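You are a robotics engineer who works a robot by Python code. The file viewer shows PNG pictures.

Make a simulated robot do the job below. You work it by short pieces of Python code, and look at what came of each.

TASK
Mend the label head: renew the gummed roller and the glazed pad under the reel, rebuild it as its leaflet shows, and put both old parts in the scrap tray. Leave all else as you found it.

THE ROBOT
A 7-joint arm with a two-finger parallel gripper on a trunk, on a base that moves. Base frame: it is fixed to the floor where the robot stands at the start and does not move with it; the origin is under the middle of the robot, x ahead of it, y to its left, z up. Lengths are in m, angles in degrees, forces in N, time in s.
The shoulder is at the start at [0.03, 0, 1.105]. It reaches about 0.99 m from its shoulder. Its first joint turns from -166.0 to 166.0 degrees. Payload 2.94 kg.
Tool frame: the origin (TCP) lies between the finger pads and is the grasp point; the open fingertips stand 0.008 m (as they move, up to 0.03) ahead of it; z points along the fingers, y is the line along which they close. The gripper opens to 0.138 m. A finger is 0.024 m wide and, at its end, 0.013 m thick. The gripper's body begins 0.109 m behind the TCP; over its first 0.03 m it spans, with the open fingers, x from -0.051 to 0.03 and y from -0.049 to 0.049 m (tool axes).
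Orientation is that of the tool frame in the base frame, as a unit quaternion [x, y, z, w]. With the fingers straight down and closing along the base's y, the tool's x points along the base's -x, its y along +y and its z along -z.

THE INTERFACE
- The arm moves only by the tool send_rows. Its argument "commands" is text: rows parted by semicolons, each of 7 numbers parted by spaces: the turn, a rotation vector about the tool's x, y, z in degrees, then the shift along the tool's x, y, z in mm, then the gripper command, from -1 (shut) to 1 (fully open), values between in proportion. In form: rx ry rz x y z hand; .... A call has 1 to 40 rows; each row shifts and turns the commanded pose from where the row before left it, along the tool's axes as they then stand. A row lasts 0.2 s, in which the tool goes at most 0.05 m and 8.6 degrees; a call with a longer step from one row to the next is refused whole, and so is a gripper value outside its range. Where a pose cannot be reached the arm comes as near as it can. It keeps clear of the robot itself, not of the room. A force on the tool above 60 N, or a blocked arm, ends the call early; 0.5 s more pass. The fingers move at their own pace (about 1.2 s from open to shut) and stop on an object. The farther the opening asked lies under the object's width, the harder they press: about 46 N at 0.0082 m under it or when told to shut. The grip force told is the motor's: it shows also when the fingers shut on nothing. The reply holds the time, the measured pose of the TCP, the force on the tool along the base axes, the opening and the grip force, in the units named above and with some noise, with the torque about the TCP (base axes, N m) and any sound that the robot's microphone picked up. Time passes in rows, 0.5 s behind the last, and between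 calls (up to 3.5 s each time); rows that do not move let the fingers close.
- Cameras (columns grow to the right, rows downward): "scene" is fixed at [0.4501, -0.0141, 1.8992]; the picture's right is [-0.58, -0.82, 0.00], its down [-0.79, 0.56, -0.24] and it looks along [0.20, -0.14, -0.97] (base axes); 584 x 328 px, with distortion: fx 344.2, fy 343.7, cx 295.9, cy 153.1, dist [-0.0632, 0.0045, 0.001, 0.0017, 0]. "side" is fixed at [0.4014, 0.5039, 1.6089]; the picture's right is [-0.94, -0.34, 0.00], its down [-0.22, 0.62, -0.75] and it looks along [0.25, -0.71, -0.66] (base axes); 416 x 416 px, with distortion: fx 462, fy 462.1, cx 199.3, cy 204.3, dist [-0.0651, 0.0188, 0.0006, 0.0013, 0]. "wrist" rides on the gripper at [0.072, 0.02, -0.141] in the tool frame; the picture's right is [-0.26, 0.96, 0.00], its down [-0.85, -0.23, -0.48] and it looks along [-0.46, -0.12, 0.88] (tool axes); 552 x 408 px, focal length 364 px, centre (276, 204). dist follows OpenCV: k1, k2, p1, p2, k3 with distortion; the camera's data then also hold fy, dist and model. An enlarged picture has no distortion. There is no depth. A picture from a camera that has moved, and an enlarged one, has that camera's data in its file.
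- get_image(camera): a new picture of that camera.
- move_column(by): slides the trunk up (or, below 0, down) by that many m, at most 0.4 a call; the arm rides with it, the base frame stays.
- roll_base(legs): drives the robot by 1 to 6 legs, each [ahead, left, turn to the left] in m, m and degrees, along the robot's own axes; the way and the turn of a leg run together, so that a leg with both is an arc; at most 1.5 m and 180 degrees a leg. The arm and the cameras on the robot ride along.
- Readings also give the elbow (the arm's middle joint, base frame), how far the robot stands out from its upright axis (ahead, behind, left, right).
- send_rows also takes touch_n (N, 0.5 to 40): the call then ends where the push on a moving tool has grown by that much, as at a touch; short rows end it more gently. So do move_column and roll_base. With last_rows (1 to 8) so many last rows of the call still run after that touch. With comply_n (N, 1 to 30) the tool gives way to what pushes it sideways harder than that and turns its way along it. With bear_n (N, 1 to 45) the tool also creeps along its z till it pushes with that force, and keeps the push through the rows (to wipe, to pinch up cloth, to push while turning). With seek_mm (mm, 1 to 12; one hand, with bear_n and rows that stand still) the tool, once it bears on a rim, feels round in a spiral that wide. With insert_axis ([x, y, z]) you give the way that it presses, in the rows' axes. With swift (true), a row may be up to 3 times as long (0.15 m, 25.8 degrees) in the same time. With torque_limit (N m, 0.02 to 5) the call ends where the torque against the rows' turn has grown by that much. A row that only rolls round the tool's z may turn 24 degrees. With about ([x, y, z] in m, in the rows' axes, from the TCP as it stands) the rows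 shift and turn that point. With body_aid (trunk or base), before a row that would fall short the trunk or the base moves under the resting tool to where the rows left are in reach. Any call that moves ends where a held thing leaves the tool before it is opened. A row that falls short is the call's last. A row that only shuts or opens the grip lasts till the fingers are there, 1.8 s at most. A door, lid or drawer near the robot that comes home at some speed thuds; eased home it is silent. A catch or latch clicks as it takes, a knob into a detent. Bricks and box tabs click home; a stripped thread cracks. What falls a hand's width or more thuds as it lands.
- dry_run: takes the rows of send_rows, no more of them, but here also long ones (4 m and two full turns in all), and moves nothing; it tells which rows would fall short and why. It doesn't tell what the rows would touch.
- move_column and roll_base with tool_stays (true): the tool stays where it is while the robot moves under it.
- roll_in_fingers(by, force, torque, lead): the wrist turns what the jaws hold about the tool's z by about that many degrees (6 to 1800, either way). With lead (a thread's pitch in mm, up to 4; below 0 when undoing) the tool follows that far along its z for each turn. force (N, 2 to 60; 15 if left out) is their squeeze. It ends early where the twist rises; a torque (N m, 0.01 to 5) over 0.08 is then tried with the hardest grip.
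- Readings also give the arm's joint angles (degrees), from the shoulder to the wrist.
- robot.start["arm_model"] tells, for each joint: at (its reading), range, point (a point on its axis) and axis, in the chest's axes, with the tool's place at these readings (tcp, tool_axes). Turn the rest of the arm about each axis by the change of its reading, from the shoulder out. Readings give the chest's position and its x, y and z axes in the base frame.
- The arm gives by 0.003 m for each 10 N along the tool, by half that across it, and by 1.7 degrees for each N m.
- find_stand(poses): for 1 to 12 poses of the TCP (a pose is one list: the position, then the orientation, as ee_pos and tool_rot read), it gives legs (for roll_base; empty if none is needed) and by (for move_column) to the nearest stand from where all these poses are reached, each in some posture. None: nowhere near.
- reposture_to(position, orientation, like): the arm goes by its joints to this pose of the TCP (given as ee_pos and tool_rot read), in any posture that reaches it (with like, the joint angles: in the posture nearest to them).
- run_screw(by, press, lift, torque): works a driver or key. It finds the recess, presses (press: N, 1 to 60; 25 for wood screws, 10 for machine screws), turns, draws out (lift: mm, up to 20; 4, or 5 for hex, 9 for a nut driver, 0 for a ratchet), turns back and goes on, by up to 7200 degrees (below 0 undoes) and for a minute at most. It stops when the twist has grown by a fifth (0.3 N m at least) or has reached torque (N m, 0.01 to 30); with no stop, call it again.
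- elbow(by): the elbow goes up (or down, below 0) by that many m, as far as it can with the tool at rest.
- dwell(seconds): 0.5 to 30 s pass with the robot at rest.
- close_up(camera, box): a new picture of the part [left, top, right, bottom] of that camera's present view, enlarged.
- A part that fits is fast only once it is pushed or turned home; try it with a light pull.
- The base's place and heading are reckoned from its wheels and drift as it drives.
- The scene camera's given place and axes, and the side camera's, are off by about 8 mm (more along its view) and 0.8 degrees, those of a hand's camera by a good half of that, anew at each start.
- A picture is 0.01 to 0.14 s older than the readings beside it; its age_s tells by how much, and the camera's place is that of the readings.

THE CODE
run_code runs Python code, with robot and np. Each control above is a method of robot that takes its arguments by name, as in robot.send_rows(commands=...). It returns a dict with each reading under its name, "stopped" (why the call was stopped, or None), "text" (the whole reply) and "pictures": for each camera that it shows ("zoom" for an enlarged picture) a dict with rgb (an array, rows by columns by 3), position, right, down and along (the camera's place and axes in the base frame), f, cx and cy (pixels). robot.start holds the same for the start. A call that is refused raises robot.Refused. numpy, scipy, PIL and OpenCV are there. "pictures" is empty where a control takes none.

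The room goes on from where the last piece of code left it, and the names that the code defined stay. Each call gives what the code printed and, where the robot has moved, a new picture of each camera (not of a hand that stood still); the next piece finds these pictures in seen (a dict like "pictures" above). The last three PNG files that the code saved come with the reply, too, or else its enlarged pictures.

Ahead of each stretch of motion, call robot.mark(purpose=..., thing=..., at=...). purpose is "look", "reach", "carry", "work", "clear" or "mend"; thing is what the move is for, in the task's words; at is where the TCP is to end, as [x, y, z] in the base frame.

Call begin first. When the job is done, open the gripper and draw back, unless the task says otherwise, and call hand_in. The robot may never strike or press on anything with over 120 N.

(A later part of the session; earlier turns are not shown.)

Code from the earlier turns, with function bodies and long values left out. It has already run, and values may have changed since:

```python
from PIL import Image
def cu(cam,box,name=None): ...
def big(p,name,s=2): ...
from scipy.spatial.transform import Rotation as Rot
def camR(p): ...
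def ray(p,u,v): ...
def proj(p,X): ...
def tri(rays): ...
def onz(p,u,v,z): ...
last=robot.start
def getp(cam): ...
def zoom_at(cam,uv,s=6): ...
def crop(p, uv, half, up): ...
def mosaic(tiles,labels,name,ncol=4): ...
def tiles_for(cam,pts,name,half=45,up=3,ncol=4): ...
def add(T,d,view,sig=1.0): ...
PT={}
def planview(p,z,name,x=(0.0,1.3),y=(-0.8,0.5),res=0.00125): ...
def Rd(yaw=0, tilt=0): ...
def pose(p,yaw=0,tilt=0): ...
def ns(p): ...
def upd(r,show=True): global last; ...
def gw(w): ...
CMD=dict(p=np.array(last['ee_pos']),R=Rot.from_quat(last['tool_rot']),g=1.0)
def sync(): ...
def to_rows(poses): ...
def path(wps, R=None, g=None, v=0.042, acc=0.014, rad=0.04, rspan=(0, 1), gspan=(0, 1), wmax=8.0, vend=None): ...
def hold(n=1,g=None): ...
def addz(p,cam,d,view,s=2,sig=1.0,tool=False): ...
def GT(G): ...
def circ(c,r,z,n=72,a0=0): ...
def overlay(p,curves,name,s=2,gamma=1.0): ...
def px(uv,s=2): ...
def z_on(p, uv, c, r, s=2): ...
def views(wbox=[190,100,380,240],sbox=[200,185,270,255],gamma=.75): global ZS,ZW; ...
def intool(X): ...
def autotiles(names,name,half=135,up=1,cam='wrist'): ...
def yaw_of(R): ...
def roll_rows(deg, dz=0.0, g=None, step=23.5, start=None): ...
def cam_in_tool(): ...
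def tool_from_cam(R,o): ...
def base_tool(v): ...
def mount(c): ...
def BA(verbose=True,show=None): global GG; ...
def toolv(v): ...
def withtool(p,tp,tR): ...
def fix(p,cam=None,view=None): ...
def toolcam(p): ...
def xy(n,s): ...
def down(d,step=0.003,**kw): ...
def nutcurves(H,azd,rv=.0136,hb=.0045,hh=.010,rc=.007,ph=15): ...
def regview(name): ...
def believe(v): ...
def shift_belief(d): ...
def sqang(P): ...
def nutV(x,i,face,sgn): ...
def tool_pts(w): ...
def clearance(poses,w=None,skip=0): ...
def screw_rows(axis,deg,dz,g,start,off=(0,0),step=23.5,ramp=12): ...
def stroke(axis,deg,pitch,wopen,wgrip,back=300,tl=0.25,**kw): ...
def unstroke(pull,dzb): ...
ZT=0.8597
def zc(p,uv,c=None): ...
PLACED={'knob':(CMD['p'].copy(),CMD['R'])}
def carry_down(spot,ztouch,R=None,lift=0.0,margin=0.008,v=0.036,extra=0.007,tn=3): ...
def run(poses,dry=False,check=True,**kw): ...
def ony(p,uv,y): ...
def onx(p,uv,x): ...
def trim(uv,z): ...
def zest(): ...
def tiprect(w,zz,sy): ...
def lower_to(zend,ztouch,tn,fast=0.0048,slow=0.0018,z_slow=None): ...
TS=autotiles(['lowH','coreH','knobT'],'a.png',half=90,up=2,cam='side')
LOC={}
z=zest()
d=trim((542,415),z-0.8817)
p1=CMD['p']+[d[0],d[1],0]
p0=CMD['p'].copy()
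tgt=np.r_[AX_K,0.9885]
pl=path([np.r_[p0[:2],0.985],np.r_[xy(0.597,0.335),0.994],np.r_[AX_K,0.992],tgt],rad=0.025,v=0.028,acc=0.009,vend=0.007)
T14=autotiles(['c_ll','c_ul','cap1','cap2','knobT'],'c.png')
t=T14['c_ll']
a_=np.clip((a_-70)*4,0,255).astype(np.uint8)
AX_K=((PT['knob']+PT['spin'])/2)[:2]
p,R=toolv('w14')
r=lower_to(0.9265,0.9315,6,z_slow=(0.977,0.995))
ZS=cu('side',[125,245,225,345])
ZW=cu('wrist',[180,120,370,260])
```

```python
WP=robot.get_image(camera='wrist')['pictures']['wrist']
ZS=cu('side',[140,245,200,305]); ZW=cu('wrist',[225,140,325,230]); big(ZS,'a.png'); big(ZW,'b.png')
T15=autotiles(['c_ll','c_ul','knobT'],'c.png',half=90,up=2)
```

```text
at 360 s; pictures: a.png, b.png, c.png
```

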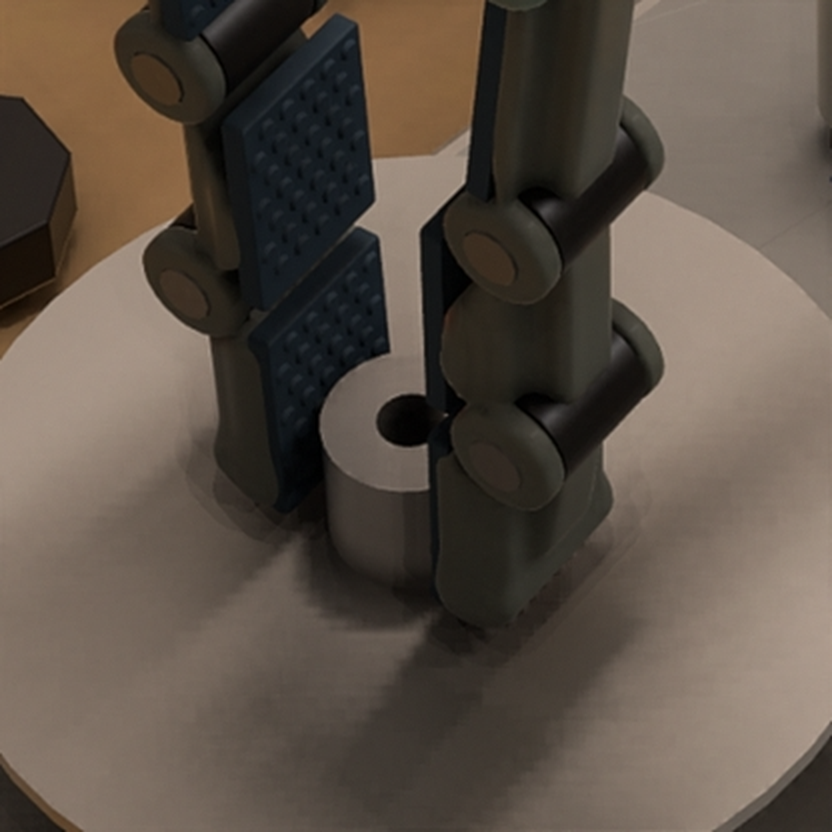

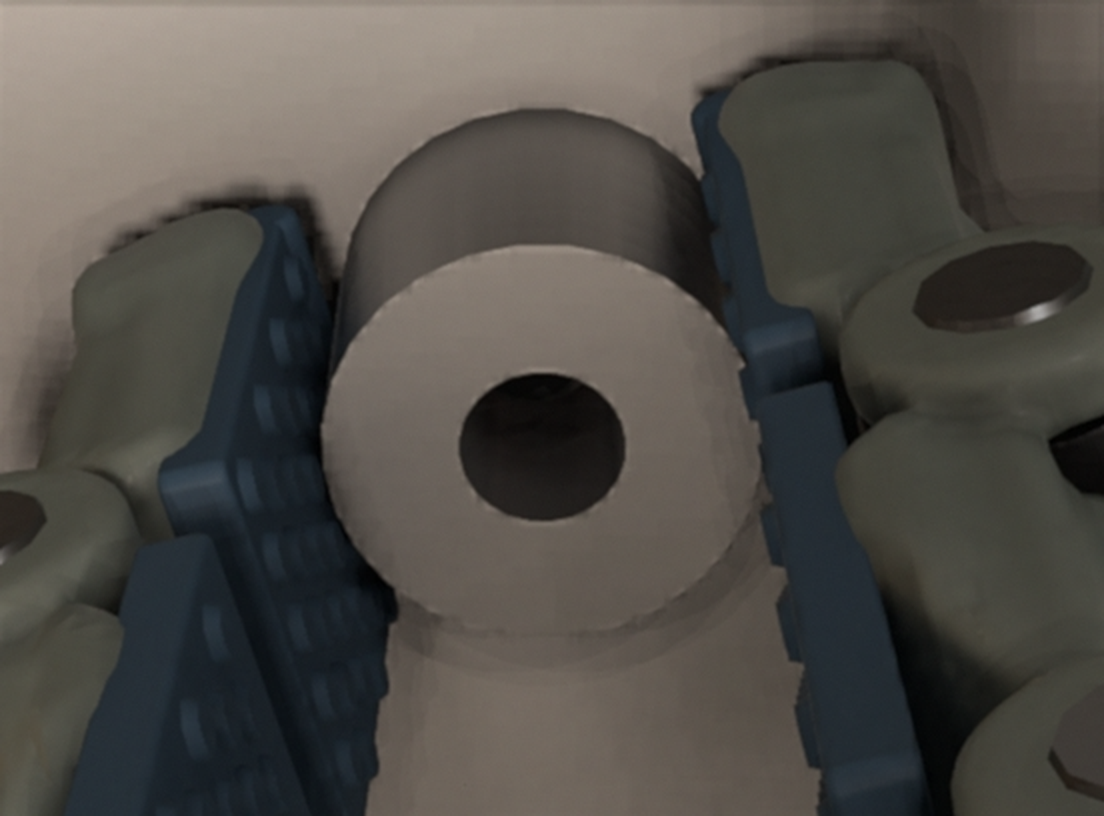

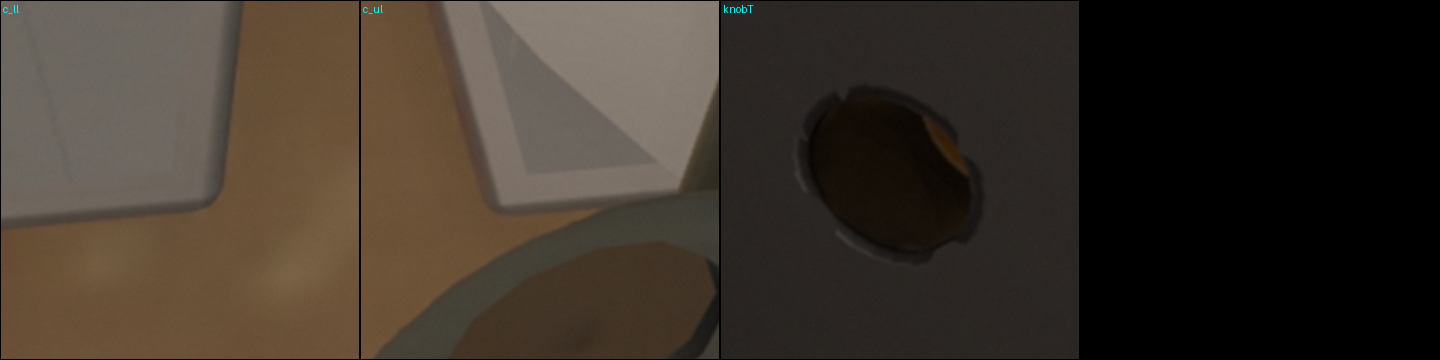

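```python
regview('w15'); add(T15,dict(c_ll=(171,173),c_ul=(526,174),knobT=(889,174)),'w15',sig=1.5)
addz(ZS,'side',{'lh3':(410,420)},'side'); addz(ZW,'wrist',{'lh3':(542,446)},'w15',sig=1.5); PT['lh3']=np.r_[AX_K,0.957]
BA(show=['lh3','lh2','spin','knob'])
p,R=toolv('w15'); print(p,R[:,2],R.T@(PT['lh3']-p)*1000)
a_=np.clip(ZW['rgb'][150:290,200:345].astype(float)*5,0,255).astype(np.uint8); Image.fromarray(a_).resize((725,700),Image.BICUBIC).save('a.png')
```

```text
cost 40.320620562389024 170 G [ 0.0018  0.0012 -0.0009]
scene [1.797  5.073  1.9272] [ 0.3472 -0.1759  0.0673] sd [1.9378 2.5309 1.2561]
side [ 6.3848  1.7267 -0.2777] [ 0.0473 -0.153   0.1248] sd [1.6408 1.8851 1.453 ]
wrist [-0.4304 -1.2909 -8.0242] [-0.1813  0.3415 -0.1692] sd [0.1747 0.2954 0.4284]
knob [0.6351 0.008  0.9543] [0.2724 0.2946 0.3867]
spin [0.6353 0.0082 0.9465] [0.4057 0.455  0.8278]
lh2 [0.6359 0.0065 0.9747] [0.3093 0.33   0.5101]
lh3 [0.6349 0.0089 0.9577] [0.2976 0.3198 0.4853]
[0.6349 0.0092 0.9715] [-0.0004  0.0024 -1.    ] [ 0.3094 -0.0906 13.832 ]
at 360 s; pictures: a.png
```

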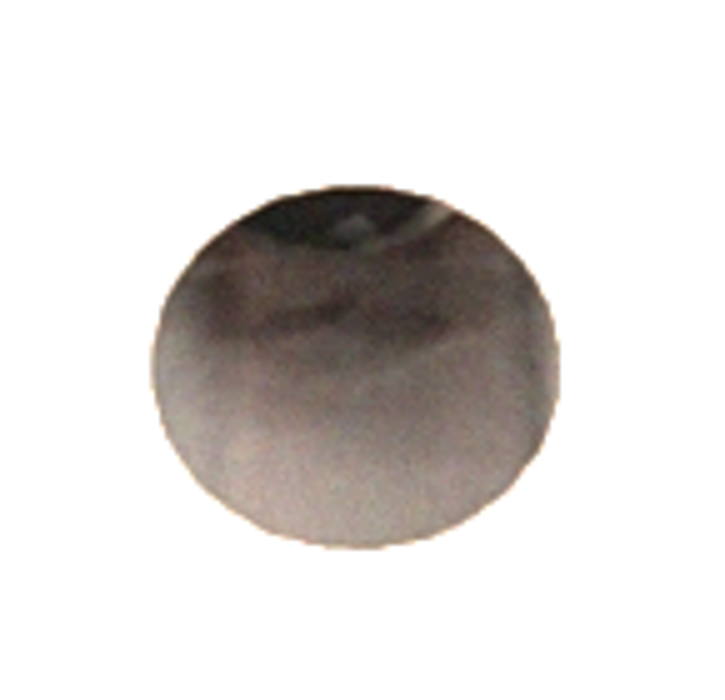

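```python
AX_K=((PT['knob']+PT['spin'])/2)[:2]
CMD['p']=np.r_[PT['lh3'][:2],0.9715]
pl=[(np.r_[AX_K,0.9718],CMD['R'],CMD['g'])]+[(np.r_[AX_K,zz],CMD['R'],CMD['g']) for zz in [0.971,0.9695,0.9675,0.964,0.9595,0.955,0.950,0.945,0.940,0.936,0.934,0.932,0.930,0.928,0.9265]]
r=run(pl,touch_n=7)
ZS=cu('side',[125,245,225,345]); ZW=cu('wrist',[180,120,370,260]); overlay(fix(ZS,'side'),[circ(AX_K,.065,0.8978)],'a.png'); big(ZW,'b.png')
```

```text
t 363.8 p [0.6339 0.0082 0.9321] yaw 75.0 zax [-0.0012  0.0016] w 0.0235 gf 36.1 F [0.4, -0.3, 0.1] mean None T [0.0, -0.02, -0.02]
   rows 16 err mm [-1.3  0.1  0. ] q [26.5, 1.4, 4.8, 141.9, 0.0, 36.7, -96.6] STOP: stopped in row 16: the force on the tool changed by as much as was asked; the commanded pose now lies on the row's line, as far along as the tool got {}
at 364 s; pictures: scene, wrist, side, a.png, b.png
```

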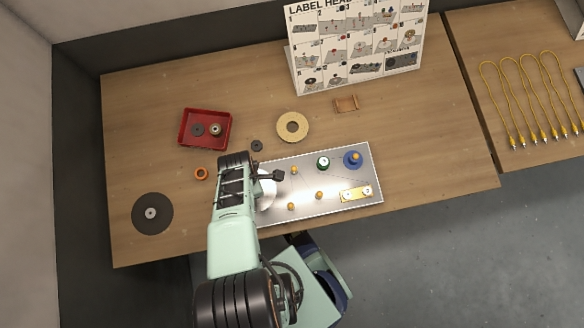

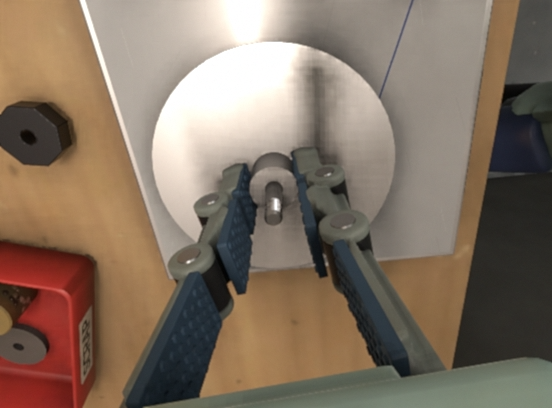

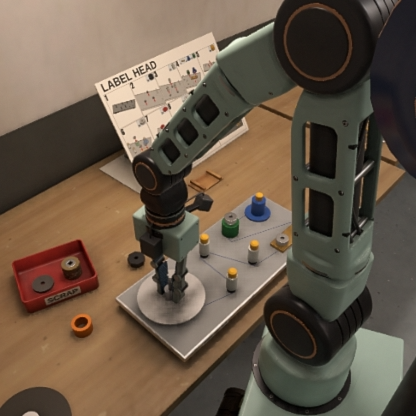

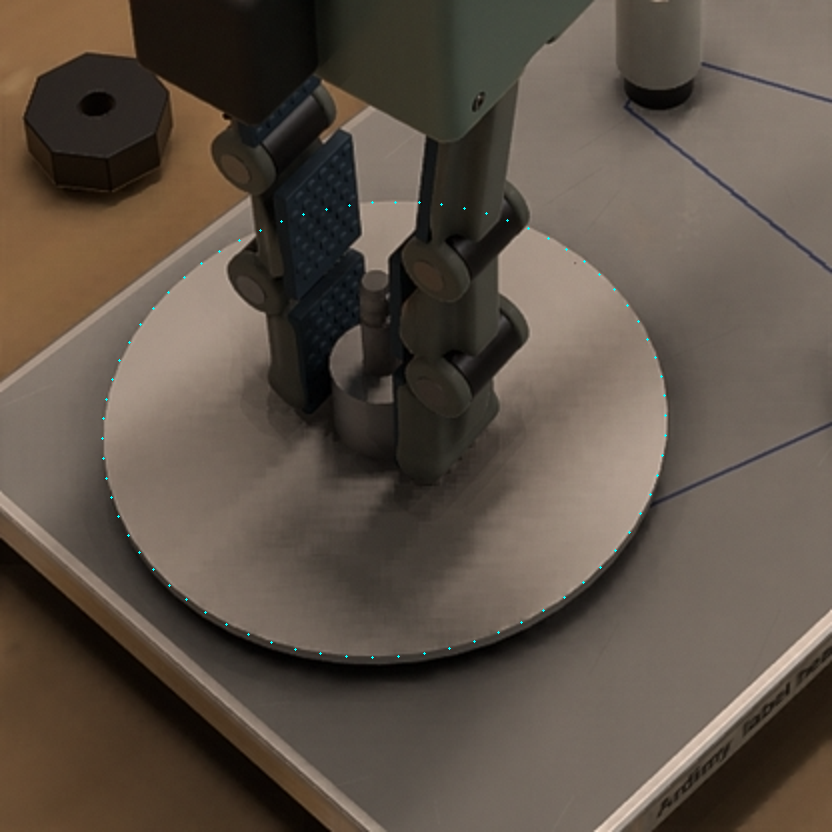

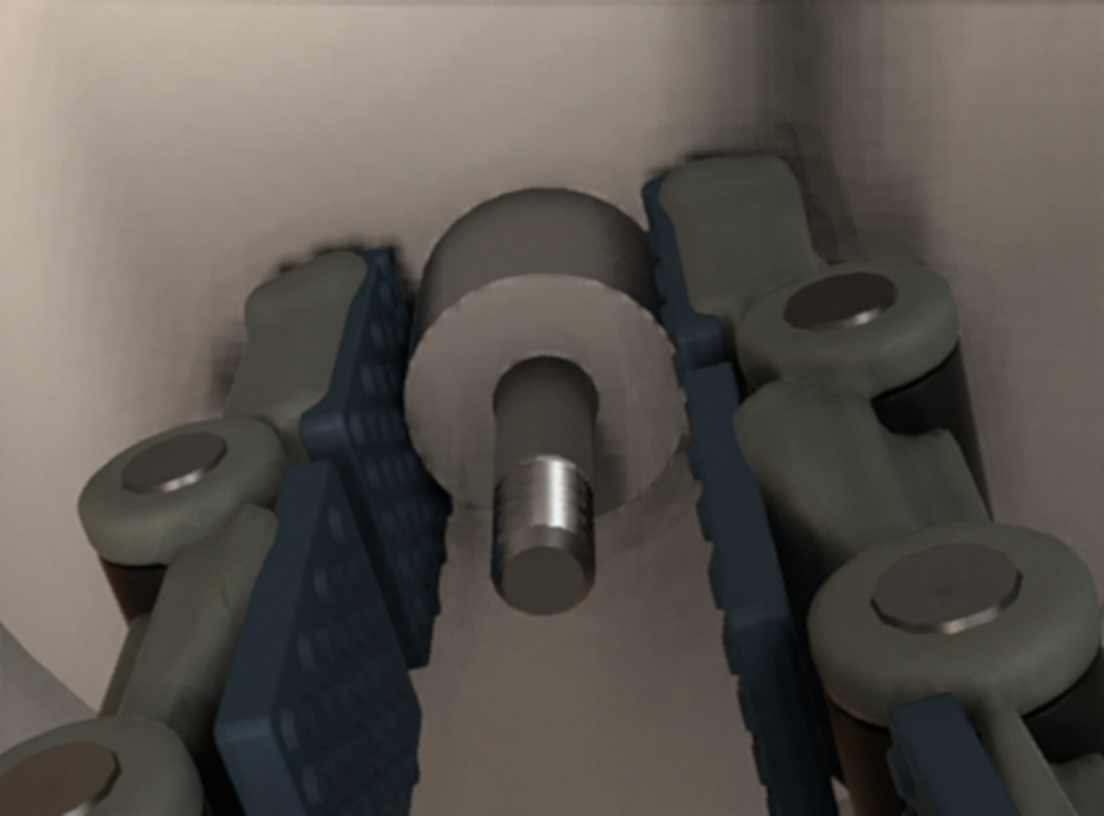

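```python
shift_belief([-0.0003,0.0002,-0.0004]); p0=CMD['p'].copy()
robot.mark(purpose='clear',thing="reel's lower flange",at=list(p0+[0,0,0.055]))
r=run(hold(1,gw(0.038)))
tgt=np.r_[LOC['coreH'][:2],0.8945]
pl=path([np.r_[p0[:2],0.992],np.r_[tgt[:2],0.975],tgt],g=gw(0.052),gspan=(0.2,0.6),rad=0.022,v=0.036,acc=0.012,vend=0.007)
print(clearance(pl))
robot.mark(purpose='reach',thing="reel's orange core",at=list(tgt))
r=run(pl+[pl[-1]])
ZW=cu('wrist',[180,120,370,260]); Wt=toolcam(ZW); z=zest()
overlay(Wt,[circ([0,0],.0188,z-0.8815),circ([0,0],.0126,z-0.8815)],'a.png',gamma=.9)
```

```text
t 364.4 p [0.6338 0.0083 0.9321] yaw 75.0 zax [-0.0012  0.0016] w 0.038 gf 0.0 F [-0.3, 0.4, -0.6] mean [-0.06, -0.52, 0.3] T [0.01, -0.02, -0.01]
   rows 1 err mm [-1.1  0.   0.4] q [26.5, 1.5, 4.8, 141.9, 0.0, 36.7, -96.6]  {}
[[ 51  72 100  99  95  92  88  67  41  23  11   6]
 [ 21  41  70  69  65  62  71  70  60  59  58  57]
 [ 18  18  16  24  50  83 117 133 132 122 113 110]]
t 367.3 p [0.7742 0.1119 0.8954] yaw 74.7 zax [-0.0017  0.0088] w 0.0526 gf 0.0 F [0.5, -0.3, 0.6] mean None T [0.01, -0.04, 0.02]
   rows 13 err mm [-0.1 -0.2  0.9] q [11.4, 22.0, 12.9, 122.0, -7.5, 36.8, -68.2]  {}
z reading, cam, cmd 0.8954 0.8951990885041344 0.8945
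at 367 s; pictures: scene, wrist, side, a.png
```

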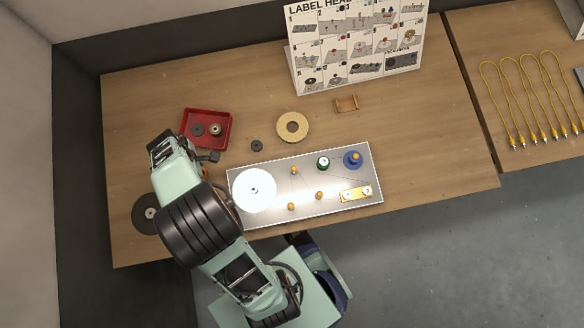

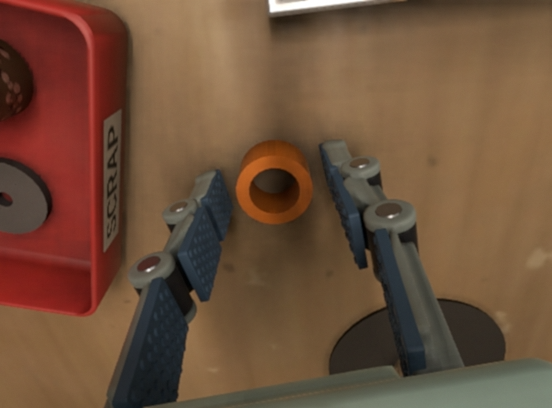

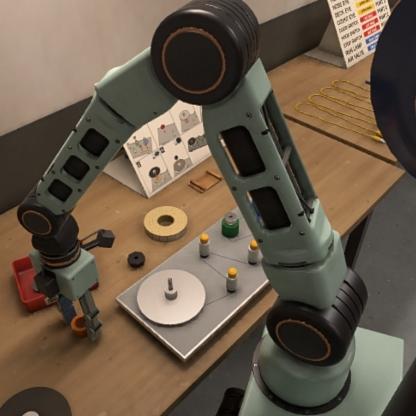

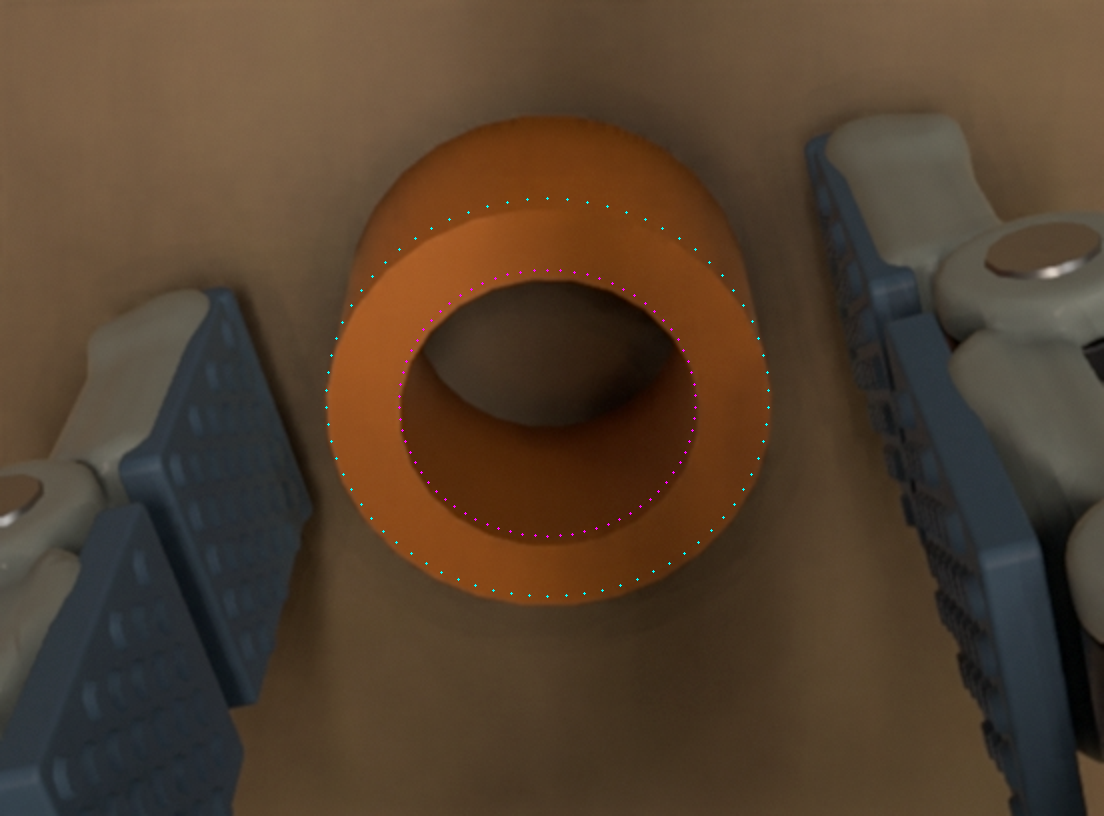

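```python
d=trim((549,412),z-0.8815); CMD['p']=np.r_[LOC['coreH'][:2]-d[:2],z]; p1=np.r_[LOC['coreH'][:2],z]
r=run([(p1,CMD['R'],gw(0.045)),(p1,CMD['R'],gw(0.030)),(p1,CMD['R'],gw(0.030))])
p0=CMD['p'].copy(); HC=z-ZT; tgt=np.r_[AX_K,0.917+0.003+HC]
pl=path([np.r_[p0[:2],0.985],np.r_[AX_K+[0.03,0.022],0.995],np.r_[AX_K,0.993],tgt],rad=0.03,v=0.032,acc=0.010,vend=0.006)
print(np.array([np.r_[np.linalg.norm(q[0][:2]-AX_K),q[0][2]-HC] for q in pl]))
if r['grasp_force']>15:
    robot.mark(purpose='carry',thing="reel's orange core",at=list(np.r_[AX_K,0.8985+HC]))
    r=run(pl+[pl[-1]]*2)
ZS=cu('side',[140,255,200,315]); ZW=cu('wrist',[215,130,335,235]); Wt=toolcam(ZW); z=zest(); big(ZS,'a.png')
overlay(Wt,[circ([0,0],.0126,HC-.0218),circ([0,0],.0028,z-0.9465),circ([0,0],.012,z-0.917)],'b.png',gamma=.8)
```

```text
offset in tool [-0.4381 -0.0032 13.6396]
t 368.9 p [0.7746 0.1136 0.8945] yaw 74.7 zax [-0.0017  0.0088] w 0.0371 gf 27.6 F [-0.6, -0.6, 0.2] mean [-0.13, 0.03, -0.06] T [-0.03, -0.01, -0.03]
   rows 3 err mm [ 0.3  1.5 -0.6] q [11.3, 22.0, 12.9, 121.9, -7.5, 36.9, -68.1]  {}
[[0.1737 0.8665]
 [0.1737 0.8829]
 [0.1737 0.9091]
 [0.1688 0.9392]
 [0.1419 0.9519]
 [0.1109 0.9542]
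 [0.08   0.9564]
 [0.0491 0.9584]
 [0.0218 0.9587]
 [0.004  0.9491]
 [0.0003 0.9339]
 [0.     0.9241]
 [0.     0.92  ]]
t 372.0 p [0.6359 0.0089 0.9539] yaw 74.7 zax [-0.0017  0.0088] w 0.0371 gf 27.5 F [0.3, 0.0, 0.4] mean [0.09, -0.23, -0.31] T [0.01, -0.02, -0.01]
   rows 15 err mm [ 0.7  0.8 -1.5] q [25.8, -1.8, 4.0, 140.3, 0.5, 41.8, -97.0]  {}
z reading, cam, cmd 0.9539 0.954541362643505 0.9554396354016538
at 372 s; pictures: scene, wrist, side, a.png, b.png
```

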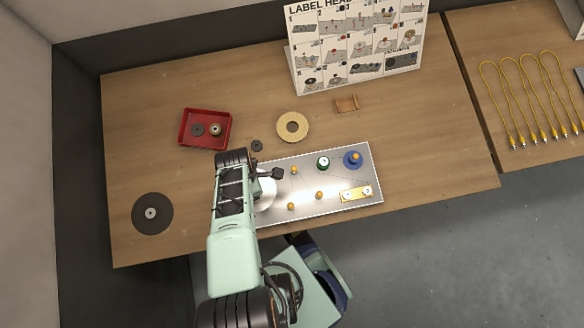

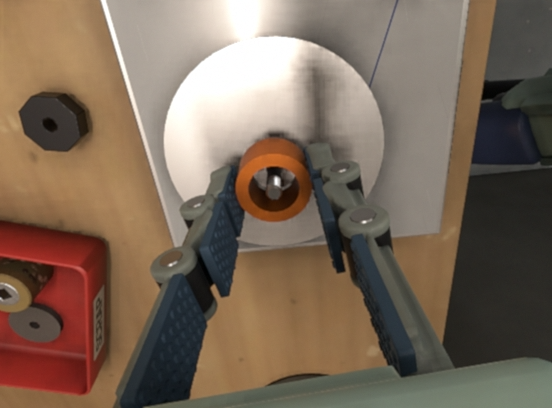

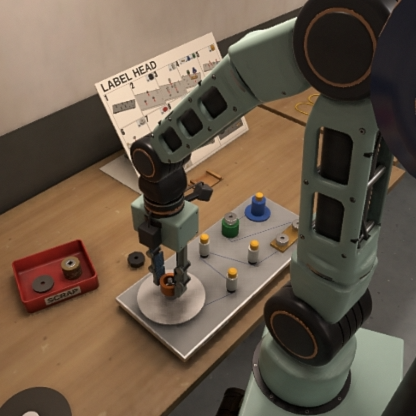

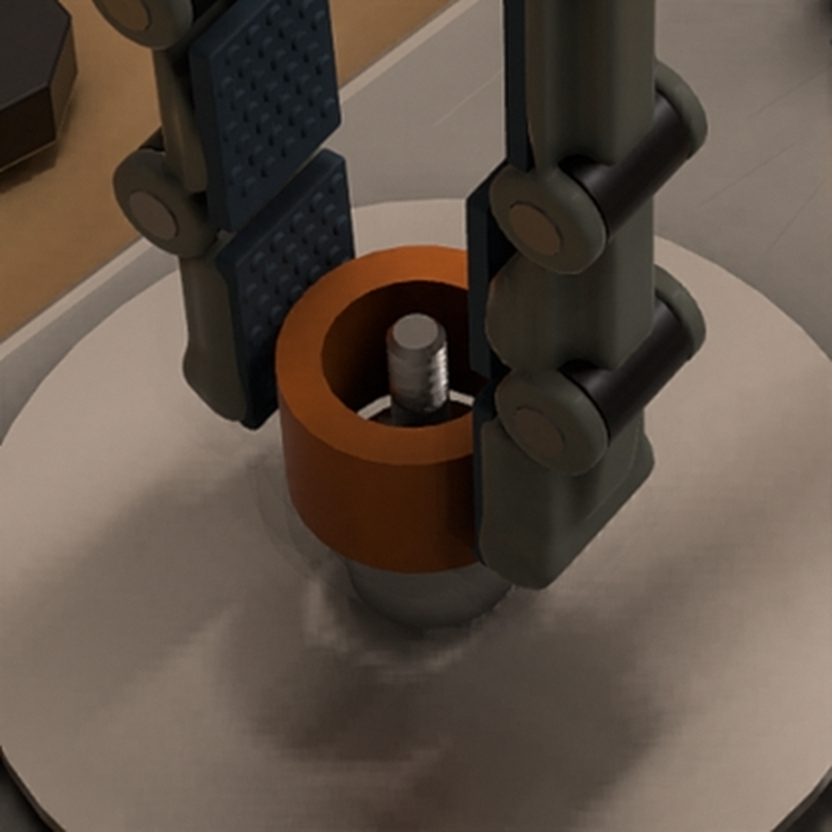

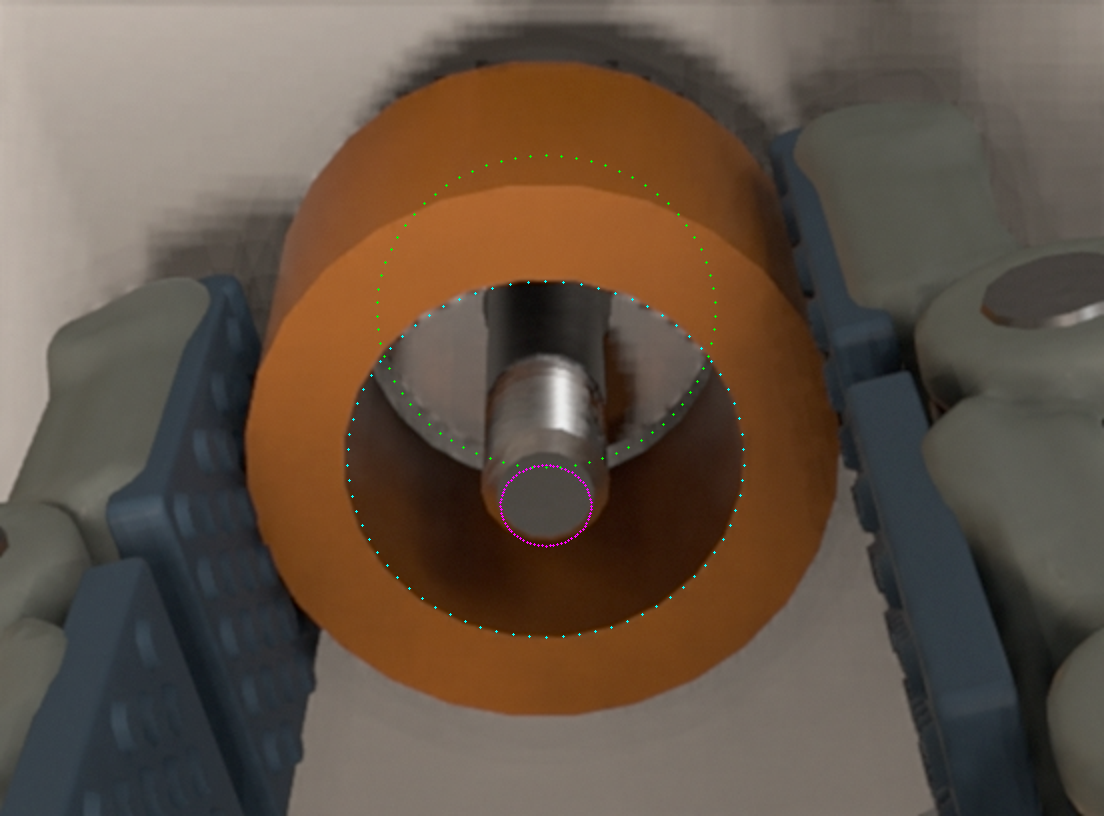

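```python
tx=CMD['R'].as_matrix()[:,0]; CMD['p']=np.r_[AX_K-tx[:2]*0.0002,z]
r=lower_to(0.929,0.9338,5,z_slow=(0.949,0.96))
ZS=cu('side',[125,245,225,345]); ZW=cu('wrist',[180,120,370,260]); overlay(fix(ZS,'side'),[circ(AX_K,.0188,0.9203)],'a.png'); big(ZW,'b.png')
```

```text
t 374.7 p [0.6361 0.0096 0.9336] yaw 74.7 zax [-0.0017  0.0088] w 0.0371 gf 27.8 F [0.7, 0.3, -0.2] mean None T [-0.03, 0.01, -0.02]
   rows 11 err mm [0.9 1.5 0. ] q [25.7, 1.3, 3.9, 141.6, 0.2, 37.3, -96.8] STOP: stopped in row 11: the force on the tool changed by as much as was asked; the commanded pose now lies on the row's line, as far along as the tool got {}
at 375 s; pictures: scene, wrist, side, a.png, b.png
```

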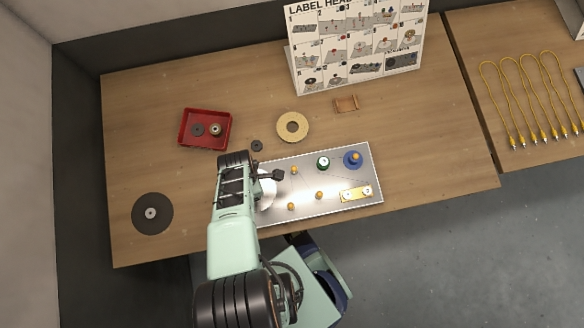

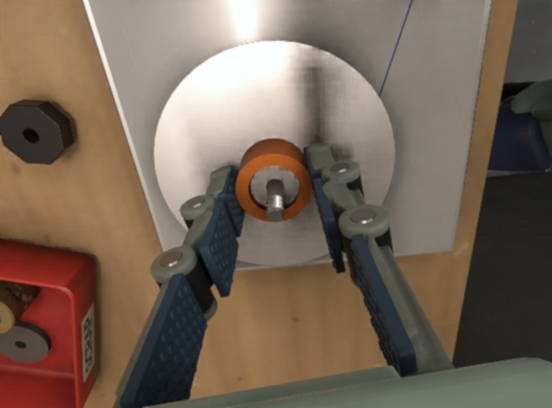

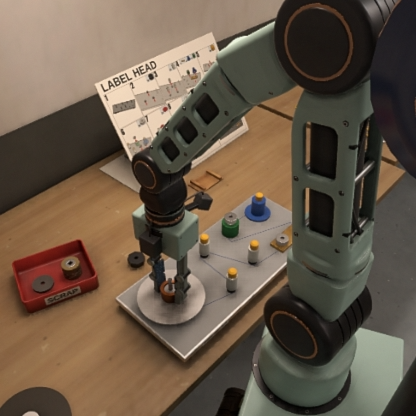

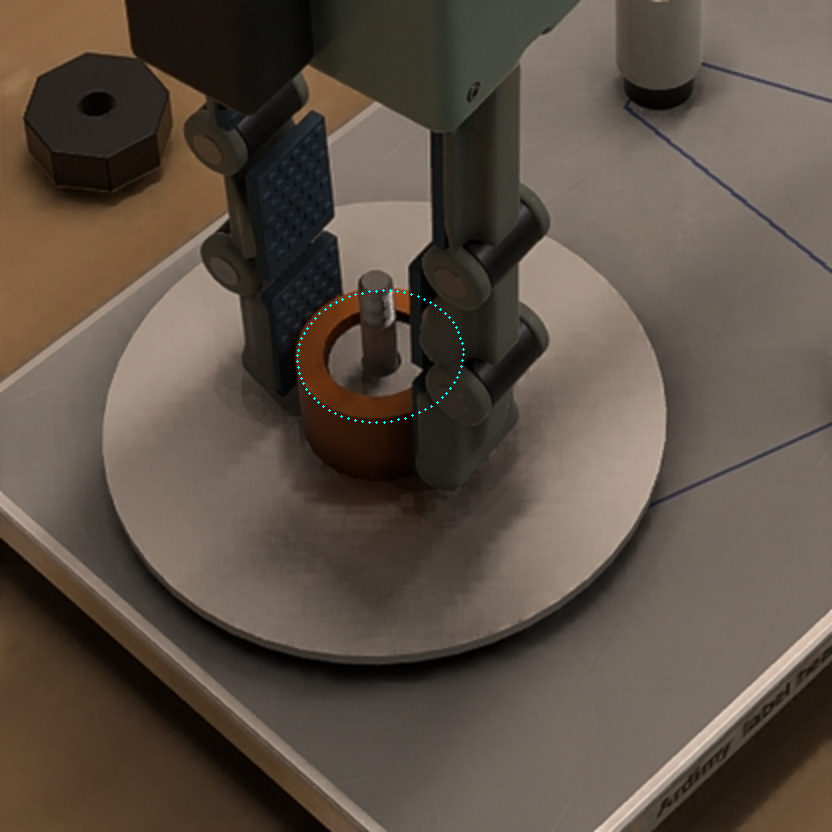

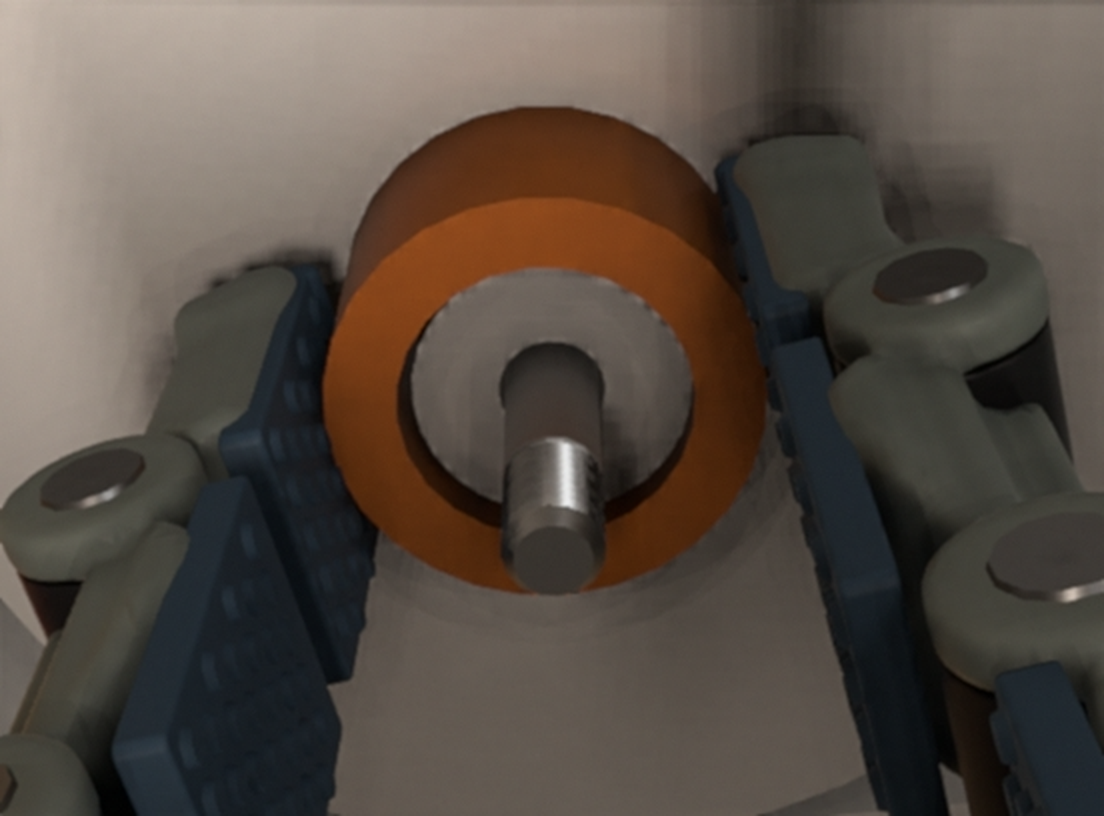

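```python
ZC=cu('scene',[262,108,322,144]); Cf=fix(ZC,'scene'); big(ZC,'b.png')
CMD['R']=Rot.from_rotvec([0.004,-0.0005,0])*Rd(74.85); shift_belief([0.0006,0.0007,0]); p0=CMD['p'].copy()
robot.mark(purpose='clear',thing="reel's orange core",at=list(p0+[0,0,0.055]))
r=run(hold(1,gw(0.050)))
tgt=np.r_[PLACED['roll'][0][:2]+[0.0002,0.0008],0.8852]
pl=path([np.r_[p0[:2],0.993],np.r_[xy(0.68,0.185),0.99],np.r_[tgt[:2],0.96],tgt],R=Rd(75),g=gw(0.118),gspan=(0.22,0.62),rad=0.022,v=0.036,acc=0.012,vend=0.007)
print(clearance(pl))
robot.mark(purpose='reach',thing='label roll',at=list(tgt))
r=run(pl+[pl[-1]])
ZW=cu('wrist',[110,50,440,300]); Wt=toolcam(ZW); z=zest()
overlay(Wt,[circ([0,0],.05,z-0.880),circ([0,0],.0195,z-0.880)],'a.png',gamma=.9)
```

```text
t 375.2 p [0.6361 0.0096 0.9336] yaw 74.7 zax [-0.0017  0.0088] w 0.05 gf 0.1 F [-0.4, -0.8, -0.4] mean [0.17, 0.11, 0.03] T [0.0, -0.02, -0.03]
   rows 1 err mm [0.3 0.8 0. ] q [25.7, 1.3, 3.9, 141.6, 0.2, 37.3, -96.8]  {}
[[ 53  72 100 103 102 102  97  87  77  55  30  12   1  -4]
 [ 23  42  70  73  72  71  66  57  47  32  21  21  12  10]
 [ 23  23  21  21  41  30  15  25  44  53  51  51  50  50]]
t 378.5 p [ 0.7344 -0.1981  0.8855] yaw 75.0 zax [-0.0004 -0.0028] w 0.1176 gf 0.2 F [-1.0, -0.9, -1.4] mean None T [0.02, -0.02, 0.01]
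   rows 15 err mm [ 0.1 -0.1  0.3] q [37.7, 31.1, -3.9, 107.2, 2.9, 41.6, -118.2]  {}
z reading, cam, cmd 0.8855 0.8860041646044181 0.8852
at 379 s; pictures: scene, wrist, side, b.png, a.png
```

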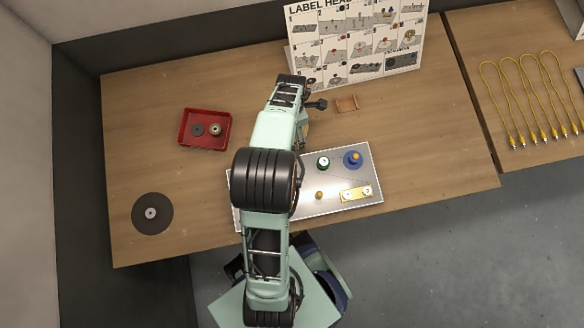

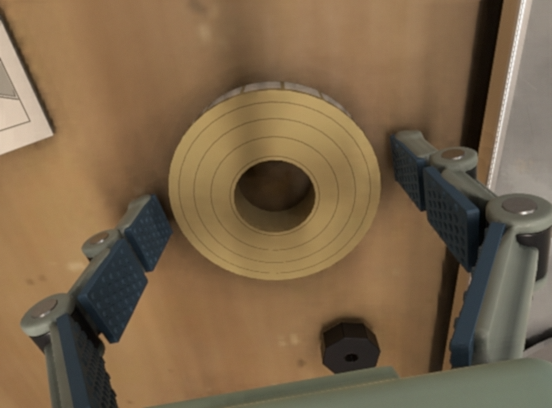

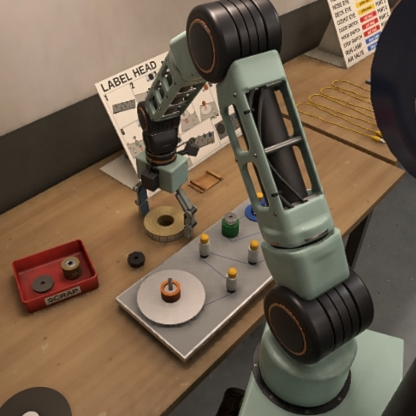

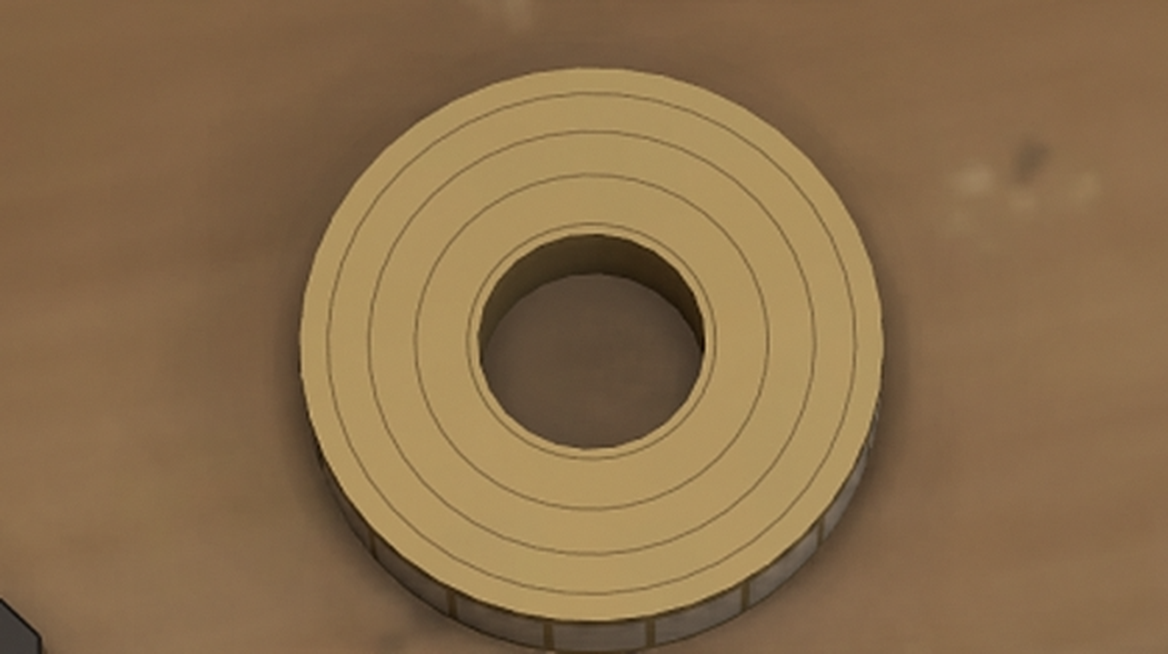

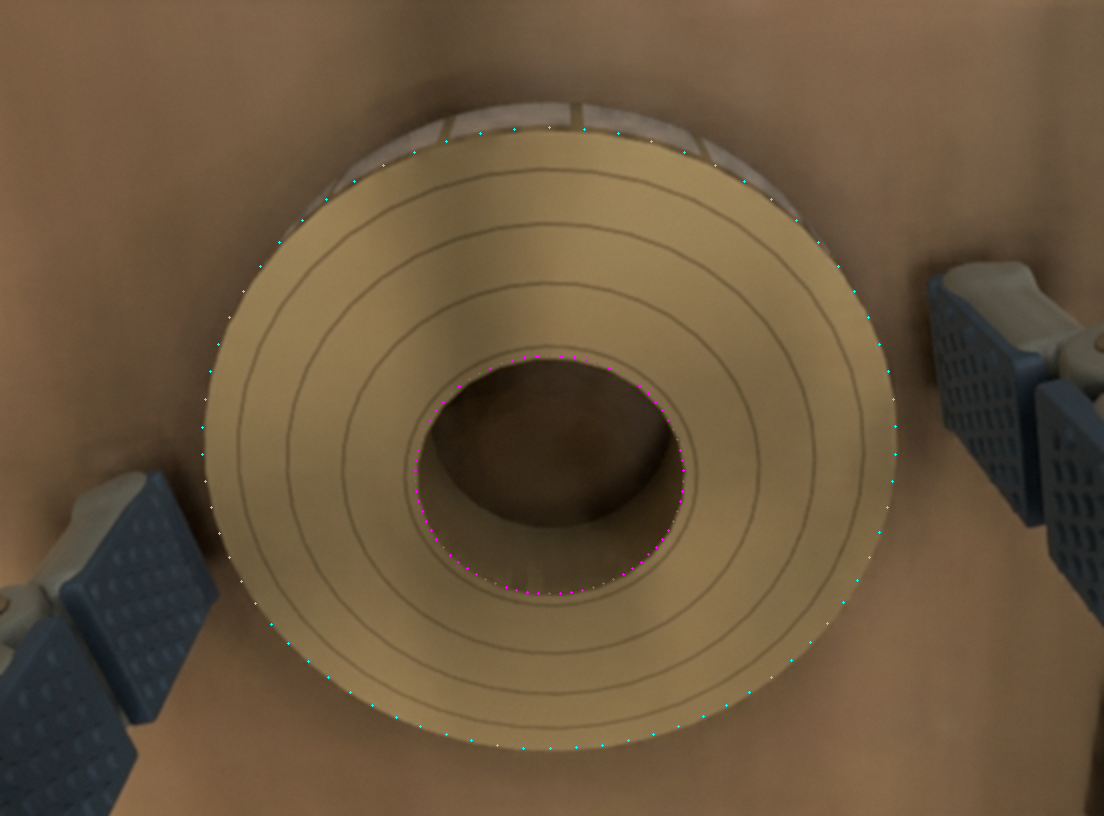

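```python
CMD['p'][2]=z; r=run(hold(2,gw(0.093)))
p0=CMD['p'].copy(); HR=z-ZT; tgt=np.r_[AX_K,0.9203+0.003+HR]
pl=path([np.r_[p0[:2],0.985],np.r_[xy(0.66,0.19),0.992],np.r_[AX_K,0.990],tgt],rad=0.025,v=0.032,acc=0.010,vend=0.006)
print(np.array([np.r_[np.linalg.norm(q[0][:2]-AX_K),np.linalg.norm(q[0][:2]-PT['cap2'][:2]),q[0][2]-HR] for q in pl]))
if r['grasp_force']>15:
    robot.mark(purpose='carry',thing='label roll',at=list(np.r_[AX_K,0.8985+HR]))
    r=run(pl+[pl[-1]]*2)
ZS=cu('side',[135,250,205,320]); ZW=cu('wrist',[210,140,340,250]); Wt=toolcam(ZW); z=zest(); big(ZS,'a.png')
overlay(Wt,[circ([0,0],.0195,HR-.0203),circ([0,0],.0028,z-0.9465),circ([0,0],.0188,z-0.9203),circ([0,0],.0195,HR)],'b.png',gamma=.7)
```

```text
t 379.7 p [ 0.7345 -0.1981  0.8853] yaw 75.0 zax [-0.0004 -0.0028] w 0.0988 gf 27.1 F [0.9, 0.2, 0.4] mean [0.0, 0.08, 0.12] T [-0.02, 0.04, 0.05]
   rows 2 err mm [ 0.2 -0.1 -0.3] q [37.7, 31.1, -3.9, 107.2, 2.9, 41.7, -118.1]  {}
[[0.2287 0.1456 0.8666]
 [0.2287 0.1456 0.8834]
 [0.2287 0.1456 0.91  ]
 [0.228  0.145  0.9415]
 [0.2059 0.1263 0.9603]
 [0.1744 0.1021 0.9623]
 [0.1429 0.083  0.9641]
 [0.1114 0.0732 0.9655]
 [0.0799 0.0772 0.9655]
 [0.0483 0.0927 0.9649]
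 [0.0206 0.1121 0.9642]
 [0.0028 0.1261 0.9531]
 [0.     0.1284 0.9375]
 [0.     0.1284 0.9274]
 [0.     0.1284 0.9233]]
t 383.2 p [0.6343 0.0083 0.9497] yaw 75.0 zax [-0.0004 -0.0028] w 0.0988 gf 27.7 F [-0.1, 0.2, -1.8] mean [0.28, -0.44, -1.15] T [0.03, 0.01, -0.03]
   rows 17 err mm [-0.9  0.2  0.5] q [25.1, -1.2, 3.4, 141.0, -0.1, 40.2, -96.6]  {}
z reading, cam, cmd 0.9497 0.9488405103393959 0.9492416658417672
at 383 s; pictures: scene, wrist, side, a.png, b.png
```

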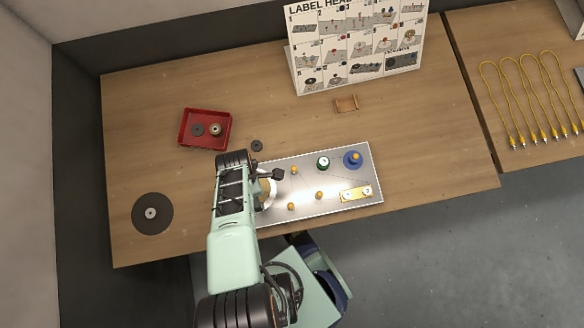

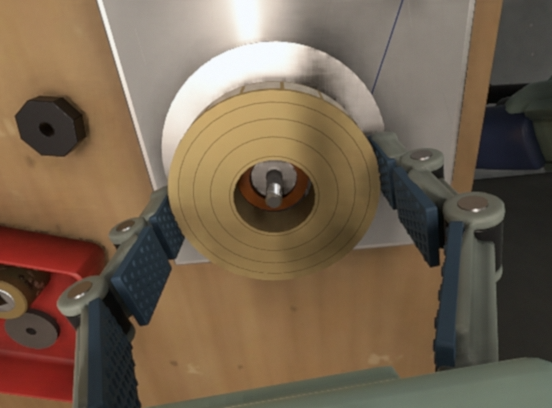

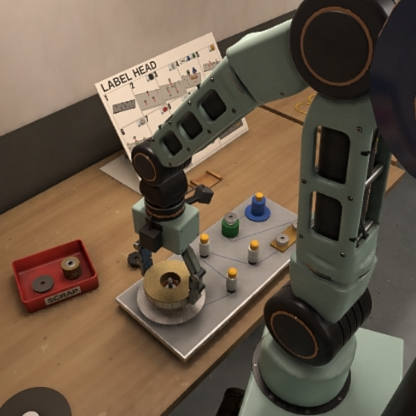

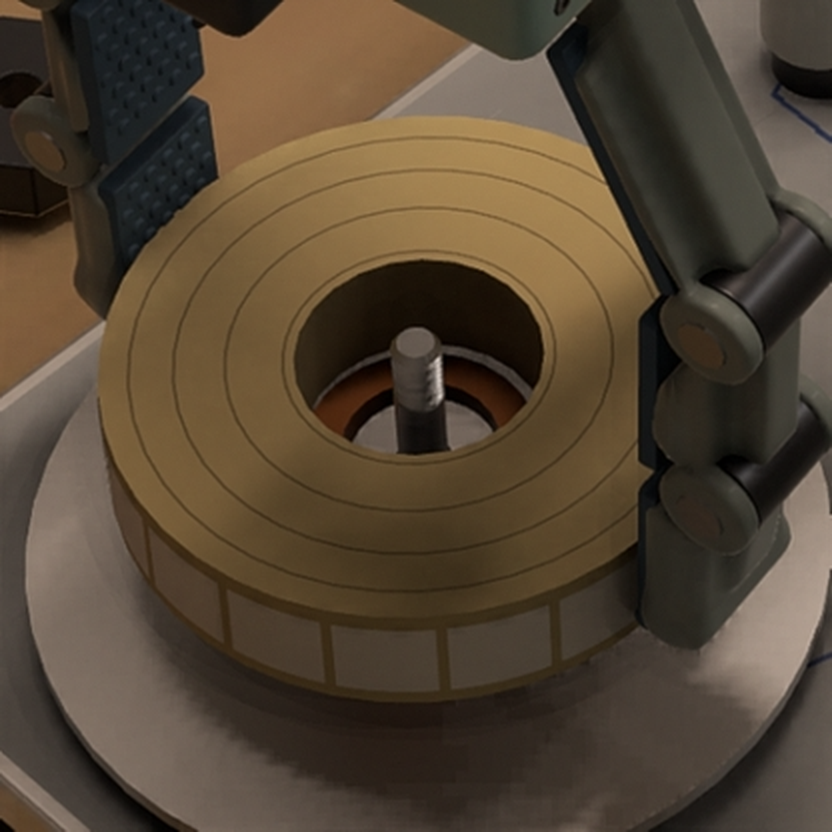

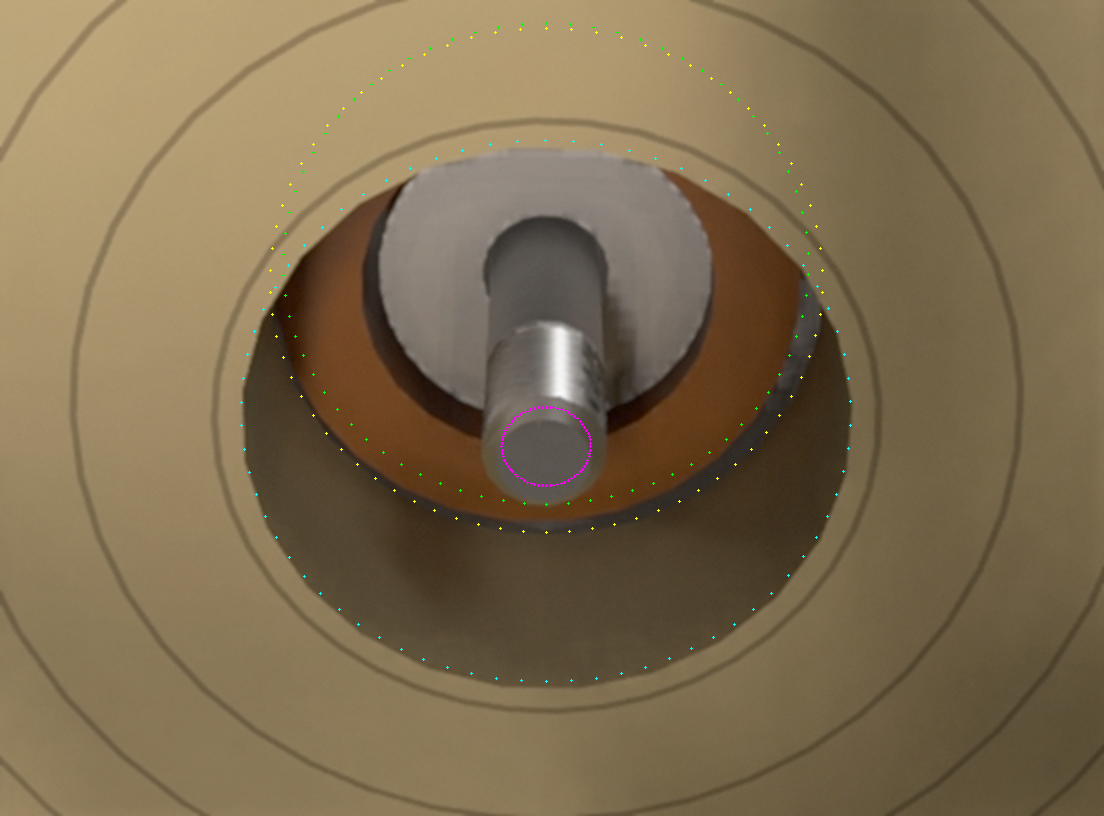

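```python
import inspect
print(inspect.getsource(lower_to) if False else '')
print(CMD['p'], CMD['R'].as_quat(), CMD['g'], z, AX_K)
print(last['ee_pos'], last.get('opening'), list(last.keys()))
```

```text
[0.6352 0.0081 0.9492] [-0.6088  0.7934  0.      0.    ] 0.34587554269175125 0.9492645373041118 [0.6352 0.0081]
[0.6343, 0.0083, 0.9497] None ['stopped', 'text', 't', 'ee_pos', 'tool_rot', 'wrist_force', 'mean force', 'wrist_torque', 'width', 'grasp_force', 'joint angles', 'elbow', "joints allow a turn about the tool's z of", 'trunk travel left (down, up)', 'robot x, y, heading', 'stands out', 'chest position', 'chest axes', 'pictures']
at 383 s; pictures: none, as the robot has not moved
```

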